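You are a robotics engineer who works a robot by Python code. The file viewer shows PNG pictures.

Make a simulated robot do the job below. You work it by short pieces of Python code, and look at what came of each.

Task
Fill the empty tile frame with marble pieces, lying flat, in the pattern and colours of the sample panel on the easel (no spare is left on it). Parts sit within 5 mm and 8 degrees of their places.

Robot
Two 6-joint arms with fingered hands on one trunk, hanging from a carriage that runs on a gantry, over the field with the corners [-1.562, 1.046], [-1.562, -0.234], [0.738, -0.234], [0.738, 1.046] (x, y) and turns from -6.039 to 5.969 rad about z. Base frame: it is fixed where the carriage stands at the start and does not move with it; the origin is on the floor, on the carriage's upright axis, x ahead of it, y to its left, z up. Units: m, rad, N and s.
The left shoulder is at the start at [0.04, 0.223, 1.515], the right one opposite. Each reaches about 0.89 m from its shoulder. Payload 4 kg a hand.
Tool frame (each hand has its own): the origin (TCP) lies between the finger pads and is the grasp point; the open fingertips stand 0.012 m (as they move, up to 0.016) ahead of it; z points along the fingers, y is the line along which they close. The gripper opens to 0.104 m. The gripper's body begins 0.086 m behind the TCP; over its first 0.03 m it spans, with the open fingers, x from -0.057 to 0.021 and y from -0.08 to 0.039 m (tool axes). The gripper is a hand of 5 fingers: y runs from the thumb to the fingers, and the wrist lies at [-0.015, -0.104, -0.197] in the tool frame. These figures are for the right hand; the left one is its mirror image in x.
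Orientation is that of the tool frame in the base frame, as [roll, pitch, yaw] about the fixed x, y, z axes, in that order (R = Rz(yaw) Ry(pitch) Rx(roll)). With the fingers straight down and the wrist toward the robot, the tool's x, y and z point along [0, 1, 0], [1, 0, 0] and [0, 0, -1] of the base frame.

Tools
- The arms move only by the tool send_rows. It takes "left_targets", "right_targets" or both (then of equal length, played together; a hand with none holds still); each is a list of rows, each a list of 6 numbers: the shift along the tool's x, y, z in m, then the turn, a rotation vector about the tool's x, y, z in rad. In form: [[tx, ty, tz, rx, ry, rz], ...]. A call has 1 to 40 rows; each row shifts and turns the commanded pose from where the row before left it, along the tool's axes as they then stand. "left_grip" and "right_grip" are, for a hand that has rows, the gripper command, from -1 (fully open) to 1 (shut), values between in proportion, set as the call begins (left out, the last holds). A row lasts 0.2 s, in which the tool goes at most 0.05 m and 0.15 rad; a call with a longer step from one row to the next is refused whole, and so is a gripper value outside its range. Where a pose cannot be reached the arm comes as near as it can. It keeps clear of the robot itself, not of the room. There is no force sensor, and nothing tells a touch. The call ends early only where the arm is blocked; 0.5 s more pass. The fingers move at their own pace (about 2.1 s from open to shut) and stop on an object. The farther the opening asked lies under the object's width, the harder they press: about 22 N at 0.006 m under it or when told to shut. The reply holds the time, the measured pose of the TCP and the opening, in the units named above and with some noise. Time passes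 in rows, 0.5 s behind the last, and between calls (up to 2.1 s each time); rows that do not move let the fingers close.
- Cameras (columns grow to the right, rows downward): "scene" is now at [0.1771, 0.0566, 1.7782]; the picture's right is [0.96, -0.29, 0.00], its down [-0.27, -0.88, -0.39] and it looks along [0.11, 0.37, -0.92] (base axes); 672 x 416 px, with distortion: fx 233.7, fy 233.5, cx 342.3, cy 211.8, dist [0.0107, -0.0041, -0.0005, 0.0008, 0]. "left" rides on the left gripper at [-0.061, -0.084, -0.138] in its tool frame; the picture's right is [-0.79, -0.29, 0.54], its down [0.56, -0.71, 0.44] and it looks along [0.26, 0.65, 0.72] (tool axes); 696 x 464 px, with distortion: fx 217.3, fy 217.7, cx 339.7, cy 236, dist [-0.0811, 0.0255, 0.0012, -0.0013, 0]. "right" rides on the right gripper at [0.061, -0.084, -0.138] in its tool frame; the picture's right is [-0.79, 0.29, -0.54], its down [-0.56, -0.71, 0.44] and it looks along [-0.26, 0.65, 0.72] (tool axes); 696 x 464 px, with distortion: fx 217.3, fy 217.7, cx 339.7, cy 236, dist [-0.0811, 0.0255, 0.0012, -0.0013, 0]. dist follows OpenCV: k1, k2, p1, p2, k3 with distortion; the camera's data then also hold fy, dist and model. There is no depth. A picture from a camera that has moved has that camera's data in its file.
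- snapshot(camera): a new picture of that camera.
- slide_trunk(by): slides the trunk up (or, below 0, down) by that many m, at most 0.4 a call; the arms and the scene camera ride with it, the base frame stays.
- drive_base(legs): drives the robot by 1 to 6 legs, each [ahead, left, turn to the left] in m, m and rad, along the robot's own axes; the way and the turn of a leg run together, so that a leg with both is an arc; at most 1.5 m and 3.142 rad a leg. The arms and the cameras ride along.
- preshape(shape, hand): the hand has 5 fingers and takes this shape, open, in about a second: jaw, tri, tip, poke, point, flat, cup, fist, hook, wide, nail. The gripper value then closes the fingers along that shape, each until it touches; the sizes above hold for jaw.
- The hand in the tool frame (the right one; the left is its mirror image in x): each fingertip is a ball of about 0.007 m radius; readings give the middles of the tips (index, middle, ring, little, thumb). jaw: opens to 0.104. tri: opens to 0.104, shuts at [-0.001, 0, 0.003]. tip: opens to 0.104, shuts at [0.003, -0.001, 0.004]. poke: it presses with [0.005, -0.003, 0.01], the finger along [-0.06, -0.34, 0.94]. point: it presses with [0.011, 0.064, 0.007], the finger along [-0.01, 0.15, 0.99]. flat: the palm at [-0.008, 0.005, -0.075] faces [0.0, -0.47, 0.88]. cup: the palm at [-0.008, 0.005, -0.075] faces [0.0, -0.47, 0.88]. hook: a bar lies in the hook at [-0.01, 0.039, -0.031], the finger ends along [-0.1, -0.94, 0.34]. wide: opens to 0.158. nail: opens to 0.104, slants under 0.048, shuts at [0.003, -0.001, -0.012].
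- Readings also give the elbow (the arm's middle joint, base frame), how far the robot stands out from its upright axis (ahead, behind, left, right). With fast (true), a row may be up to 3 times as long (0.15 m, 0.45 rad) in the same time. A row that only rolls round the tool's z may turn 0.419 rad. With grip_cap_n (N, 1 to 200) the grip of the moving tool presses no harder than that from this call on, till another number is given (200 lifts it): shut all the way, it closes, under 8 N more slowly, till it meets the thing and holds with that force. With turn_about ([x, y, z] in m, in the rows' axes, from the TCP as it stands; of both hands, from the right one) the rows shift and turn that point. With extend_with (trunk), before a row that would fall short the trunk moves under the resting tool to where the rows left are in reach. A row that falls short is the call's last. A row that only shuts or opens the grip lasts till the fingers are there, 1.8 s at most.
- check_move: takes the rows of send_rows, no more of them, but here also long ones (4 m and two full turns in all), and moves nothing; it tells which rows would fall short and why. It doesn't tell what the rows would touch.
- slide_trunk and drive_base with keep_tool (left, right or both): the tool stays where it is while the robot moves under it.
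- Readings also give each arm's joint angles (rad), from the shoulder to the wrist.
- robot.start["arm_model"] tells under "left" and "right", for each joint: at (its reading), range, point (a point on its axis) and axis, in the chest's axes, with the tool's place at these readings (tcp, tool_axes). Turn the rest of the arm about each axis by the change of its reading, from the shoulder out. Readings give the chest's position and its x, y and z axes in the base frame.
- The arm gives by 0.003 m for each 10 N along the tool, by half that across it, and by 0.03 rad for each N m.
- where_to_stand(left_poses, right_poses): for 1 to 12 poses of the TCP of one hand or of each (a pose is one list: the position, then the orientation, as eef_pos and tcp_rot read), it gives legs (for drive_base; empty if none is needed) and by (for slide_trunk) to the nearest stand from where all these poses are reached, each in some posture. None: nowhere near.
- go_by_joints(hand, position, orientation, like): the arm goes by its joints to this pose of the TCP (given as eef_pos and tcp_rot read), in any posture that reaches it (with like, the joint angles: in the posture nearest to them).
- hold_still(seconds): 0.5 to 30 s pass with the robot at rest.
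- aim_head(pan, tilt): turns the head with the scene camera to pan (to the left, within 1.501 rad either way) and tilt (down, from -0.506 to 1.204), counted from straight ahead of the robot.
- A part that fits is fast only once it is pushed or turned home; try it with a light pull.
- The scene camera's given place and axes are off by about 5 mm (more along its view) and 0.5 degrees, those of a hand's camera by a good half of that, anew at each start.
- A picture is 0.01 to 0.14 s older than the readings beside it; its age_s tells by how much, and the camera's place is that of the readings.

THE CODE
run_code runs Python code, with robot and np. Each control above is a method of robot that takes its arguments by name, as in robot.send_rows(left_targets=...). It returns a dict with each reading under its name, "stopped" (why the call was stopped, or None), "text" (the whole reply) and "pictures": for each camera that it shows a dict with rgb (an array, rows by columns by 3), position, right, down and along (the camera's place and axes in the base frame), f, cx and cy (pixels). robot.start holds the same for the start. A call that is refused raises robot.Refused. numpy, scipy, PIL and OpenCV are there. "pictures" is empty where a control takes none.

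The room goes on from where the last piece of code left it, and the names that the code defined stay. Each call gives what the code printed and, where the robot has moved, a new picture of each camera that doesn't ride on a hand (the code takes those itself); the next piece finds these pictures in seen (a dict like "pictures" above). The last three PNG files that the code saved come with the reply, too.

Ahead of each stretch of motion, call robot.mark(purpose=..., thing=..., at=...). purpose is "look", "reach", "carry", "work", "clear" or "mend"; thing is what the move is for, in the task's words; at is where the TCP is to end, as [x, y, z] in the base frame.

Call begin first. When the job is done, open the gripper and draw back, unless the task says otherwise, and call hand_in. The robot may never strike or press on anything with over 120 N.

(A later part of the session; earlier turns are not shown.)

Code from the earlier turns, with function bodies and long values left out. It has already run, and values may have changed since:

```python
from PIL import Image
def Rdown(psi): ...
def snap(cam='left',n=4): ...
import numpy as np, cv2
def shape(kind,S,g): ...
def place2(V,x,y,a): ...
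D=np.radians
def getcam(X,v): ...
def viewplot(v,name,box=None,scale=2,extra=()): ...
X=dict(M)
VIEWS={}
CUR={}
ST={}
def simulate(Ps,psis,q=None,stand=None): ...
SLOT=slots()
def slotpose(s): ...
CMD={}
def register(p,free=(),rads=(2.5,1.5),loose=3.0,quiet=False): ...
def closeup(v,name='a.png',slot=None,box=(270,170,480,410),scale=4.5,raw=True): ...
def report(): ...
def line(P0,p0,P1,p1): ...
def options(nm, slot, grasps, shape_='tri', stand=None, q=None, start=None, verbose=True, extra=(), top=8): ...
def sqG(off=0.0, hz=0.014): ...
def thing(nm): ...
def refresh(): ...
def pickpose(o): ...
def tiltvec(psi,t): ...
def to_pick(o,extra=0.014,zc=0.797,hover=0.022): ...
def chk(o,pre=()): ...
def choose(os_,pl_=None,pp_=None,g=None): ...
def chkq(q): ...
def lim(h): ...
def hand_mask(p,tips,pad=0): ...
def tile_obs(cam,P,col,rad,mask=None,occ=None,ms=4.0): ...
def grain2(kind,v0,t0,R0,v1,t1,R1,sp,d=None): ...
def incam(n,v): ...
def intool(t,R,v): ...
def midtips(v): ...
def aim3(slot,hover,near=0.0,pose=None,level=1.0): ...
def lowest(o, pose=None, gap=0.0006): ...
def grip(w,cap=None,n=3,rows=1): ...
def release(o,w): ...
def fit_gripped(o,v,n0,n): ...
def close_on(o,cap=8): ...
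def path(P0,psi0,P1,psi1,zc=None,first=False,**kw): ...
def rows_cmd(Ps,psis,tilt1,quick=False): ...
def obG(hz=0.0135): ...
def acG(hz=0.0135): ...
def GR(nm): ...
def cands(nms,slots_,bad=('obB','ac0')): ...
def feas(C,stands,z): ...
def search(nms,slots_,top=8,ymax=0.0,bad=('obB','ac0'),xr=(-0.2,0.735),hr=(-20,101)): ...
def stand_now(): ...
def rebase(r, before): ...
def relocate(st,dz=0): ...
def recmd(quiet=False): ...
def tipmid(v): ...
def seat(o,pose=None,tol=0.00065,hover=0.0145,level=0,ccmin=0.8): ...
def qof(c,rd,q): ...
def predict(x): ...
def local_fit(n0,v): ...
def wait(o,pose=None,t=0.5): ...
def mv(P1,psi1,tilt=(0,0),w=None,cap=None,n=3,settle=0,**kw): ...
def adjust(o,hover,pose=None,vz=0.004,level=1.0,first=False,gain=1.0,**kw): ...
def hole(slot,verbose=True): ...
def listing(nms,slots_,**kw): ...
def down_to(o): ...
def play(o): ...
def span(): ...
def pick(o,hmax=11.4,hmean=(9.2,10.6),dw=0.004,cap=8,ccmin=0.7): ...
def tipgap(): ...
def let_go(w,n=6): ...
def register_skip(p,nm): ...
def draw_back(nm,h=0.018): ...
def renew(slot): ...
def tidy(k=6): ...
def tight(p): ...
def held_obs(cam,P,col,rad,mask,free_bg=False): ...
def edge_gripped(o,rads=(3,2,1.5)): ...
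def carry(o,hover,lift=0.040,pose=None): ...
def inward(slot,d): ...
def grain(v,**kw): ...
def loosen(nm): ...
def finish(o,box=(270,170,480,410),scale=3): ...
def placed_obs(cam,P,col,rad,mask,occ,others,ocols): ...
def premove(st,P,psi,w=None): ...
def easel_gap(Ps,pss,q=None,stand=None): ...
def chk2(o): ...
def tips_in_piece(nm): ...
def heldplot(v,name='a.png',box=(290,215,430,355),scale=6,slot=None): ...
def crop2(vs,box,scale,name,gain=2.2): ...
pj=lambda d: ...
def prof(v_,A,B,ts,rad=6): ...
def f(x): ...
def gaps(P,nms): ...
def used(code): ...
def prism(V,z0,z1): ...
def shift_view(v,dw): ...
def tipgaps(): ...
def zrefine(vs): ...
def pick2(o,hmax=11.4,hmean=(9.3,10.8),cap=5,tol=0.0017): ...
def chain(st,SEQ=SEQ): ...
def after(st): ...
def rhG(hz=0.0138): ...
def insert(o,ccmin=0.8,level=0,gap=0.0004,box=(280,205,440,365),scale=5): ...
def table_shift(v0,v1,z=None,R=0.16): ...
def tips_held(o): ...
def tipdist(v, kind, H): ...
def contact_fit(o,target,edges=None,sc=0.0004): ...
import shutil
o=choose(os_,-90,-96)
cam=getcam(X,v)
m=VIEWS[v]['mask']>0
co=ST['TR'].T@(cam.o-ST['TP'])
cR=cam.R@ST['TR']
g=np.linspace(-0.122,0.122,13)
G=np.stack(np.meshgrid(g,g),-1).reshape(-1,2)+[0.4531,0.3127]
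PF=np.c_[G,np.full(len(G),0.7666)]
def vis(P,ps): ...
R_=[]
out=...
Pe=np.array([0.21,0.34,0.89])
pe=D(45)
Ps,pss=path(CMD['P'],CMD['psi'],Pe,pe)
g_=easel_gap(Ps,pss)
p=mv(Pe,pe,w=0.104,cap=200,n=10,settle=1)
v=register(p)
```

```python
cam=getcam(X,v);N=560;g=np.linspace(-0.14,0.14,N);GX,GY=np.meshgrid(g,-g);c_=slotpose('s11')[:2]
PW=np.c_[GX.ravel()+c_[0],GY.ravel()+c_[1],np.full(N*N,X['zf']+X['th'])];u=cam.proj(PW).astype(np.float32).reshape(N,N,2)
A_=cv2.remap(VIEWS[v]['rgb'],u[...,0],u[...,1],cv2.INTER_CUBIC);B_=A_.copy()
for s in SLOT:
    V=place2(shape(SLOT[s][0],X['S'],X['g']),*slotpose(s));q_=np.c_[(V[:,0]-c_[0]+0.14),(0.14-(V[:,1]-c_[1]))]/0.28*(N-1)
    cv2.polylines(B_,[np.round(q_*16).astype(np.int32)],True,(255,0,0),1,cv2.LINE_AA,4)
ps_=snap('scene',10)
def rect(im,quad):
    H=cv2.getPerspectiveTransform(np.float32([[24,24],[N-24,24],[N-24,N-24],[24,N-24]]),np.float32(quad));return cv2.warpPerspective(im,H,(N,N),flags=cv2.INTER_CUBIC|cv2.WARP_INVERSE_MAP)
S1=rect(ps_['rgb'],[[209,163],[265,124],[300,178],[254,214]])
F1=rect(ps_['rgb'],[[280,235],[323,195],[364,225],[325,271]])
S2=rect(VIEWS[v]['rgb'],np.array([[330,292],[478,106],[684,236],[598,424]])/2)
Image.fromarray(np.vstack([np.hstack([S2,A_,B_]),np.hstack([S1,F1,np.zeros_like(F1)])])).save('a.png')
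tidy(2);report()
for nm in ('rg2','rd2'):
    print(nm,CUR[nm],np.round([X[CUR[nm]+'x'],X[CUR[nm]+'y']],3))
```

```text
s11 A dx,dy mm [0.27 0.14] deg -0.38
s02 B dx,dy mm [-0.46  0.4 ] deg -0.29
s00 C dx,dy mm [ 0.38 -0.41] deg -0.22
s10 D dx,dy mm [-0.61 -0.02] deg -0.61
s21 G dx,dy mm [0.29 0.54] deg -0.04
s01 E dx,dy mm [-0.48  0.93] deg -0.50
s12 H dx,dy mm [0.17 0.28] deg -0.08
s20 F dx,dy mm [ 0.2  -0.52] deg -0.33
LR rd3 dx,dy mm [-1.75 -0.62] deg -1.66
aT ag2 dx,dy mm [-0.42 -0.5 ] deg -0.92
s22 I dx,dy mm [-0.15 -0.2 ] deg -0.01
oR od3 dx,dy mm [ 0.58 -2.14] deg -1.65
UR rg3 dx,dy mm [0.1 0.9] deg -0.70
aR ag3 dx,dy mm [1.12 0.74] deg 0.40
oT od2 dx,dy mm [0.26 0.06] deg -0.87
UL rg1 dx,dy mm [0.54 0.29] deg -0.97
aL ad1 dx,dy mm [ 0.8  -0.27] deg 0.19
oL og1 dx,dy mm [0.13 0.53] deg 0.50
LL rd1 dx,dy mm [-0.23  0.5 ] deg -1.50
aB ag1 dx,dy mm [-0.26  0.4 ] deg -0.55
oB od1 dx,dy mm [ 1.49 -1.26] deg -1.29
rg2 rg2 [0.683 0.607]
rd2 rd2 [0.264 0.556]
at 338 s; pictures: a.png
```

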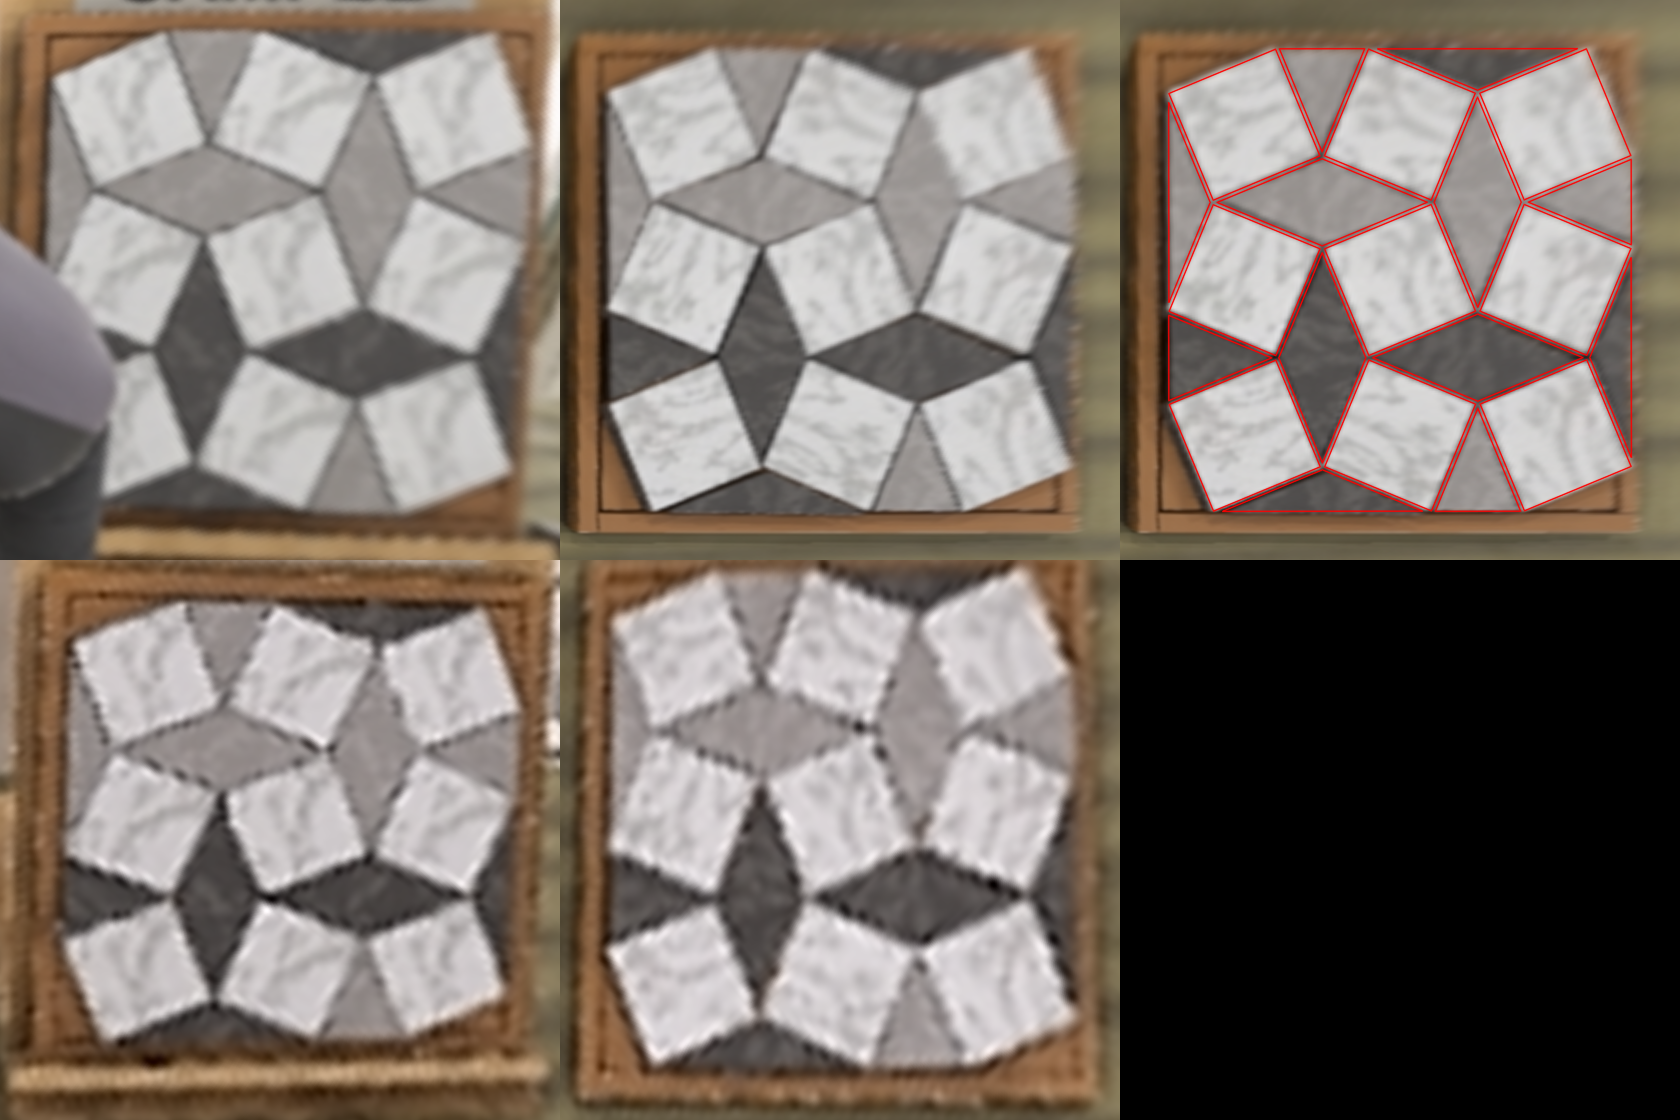

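Request:
hand_in()

```text
Handed in.
```

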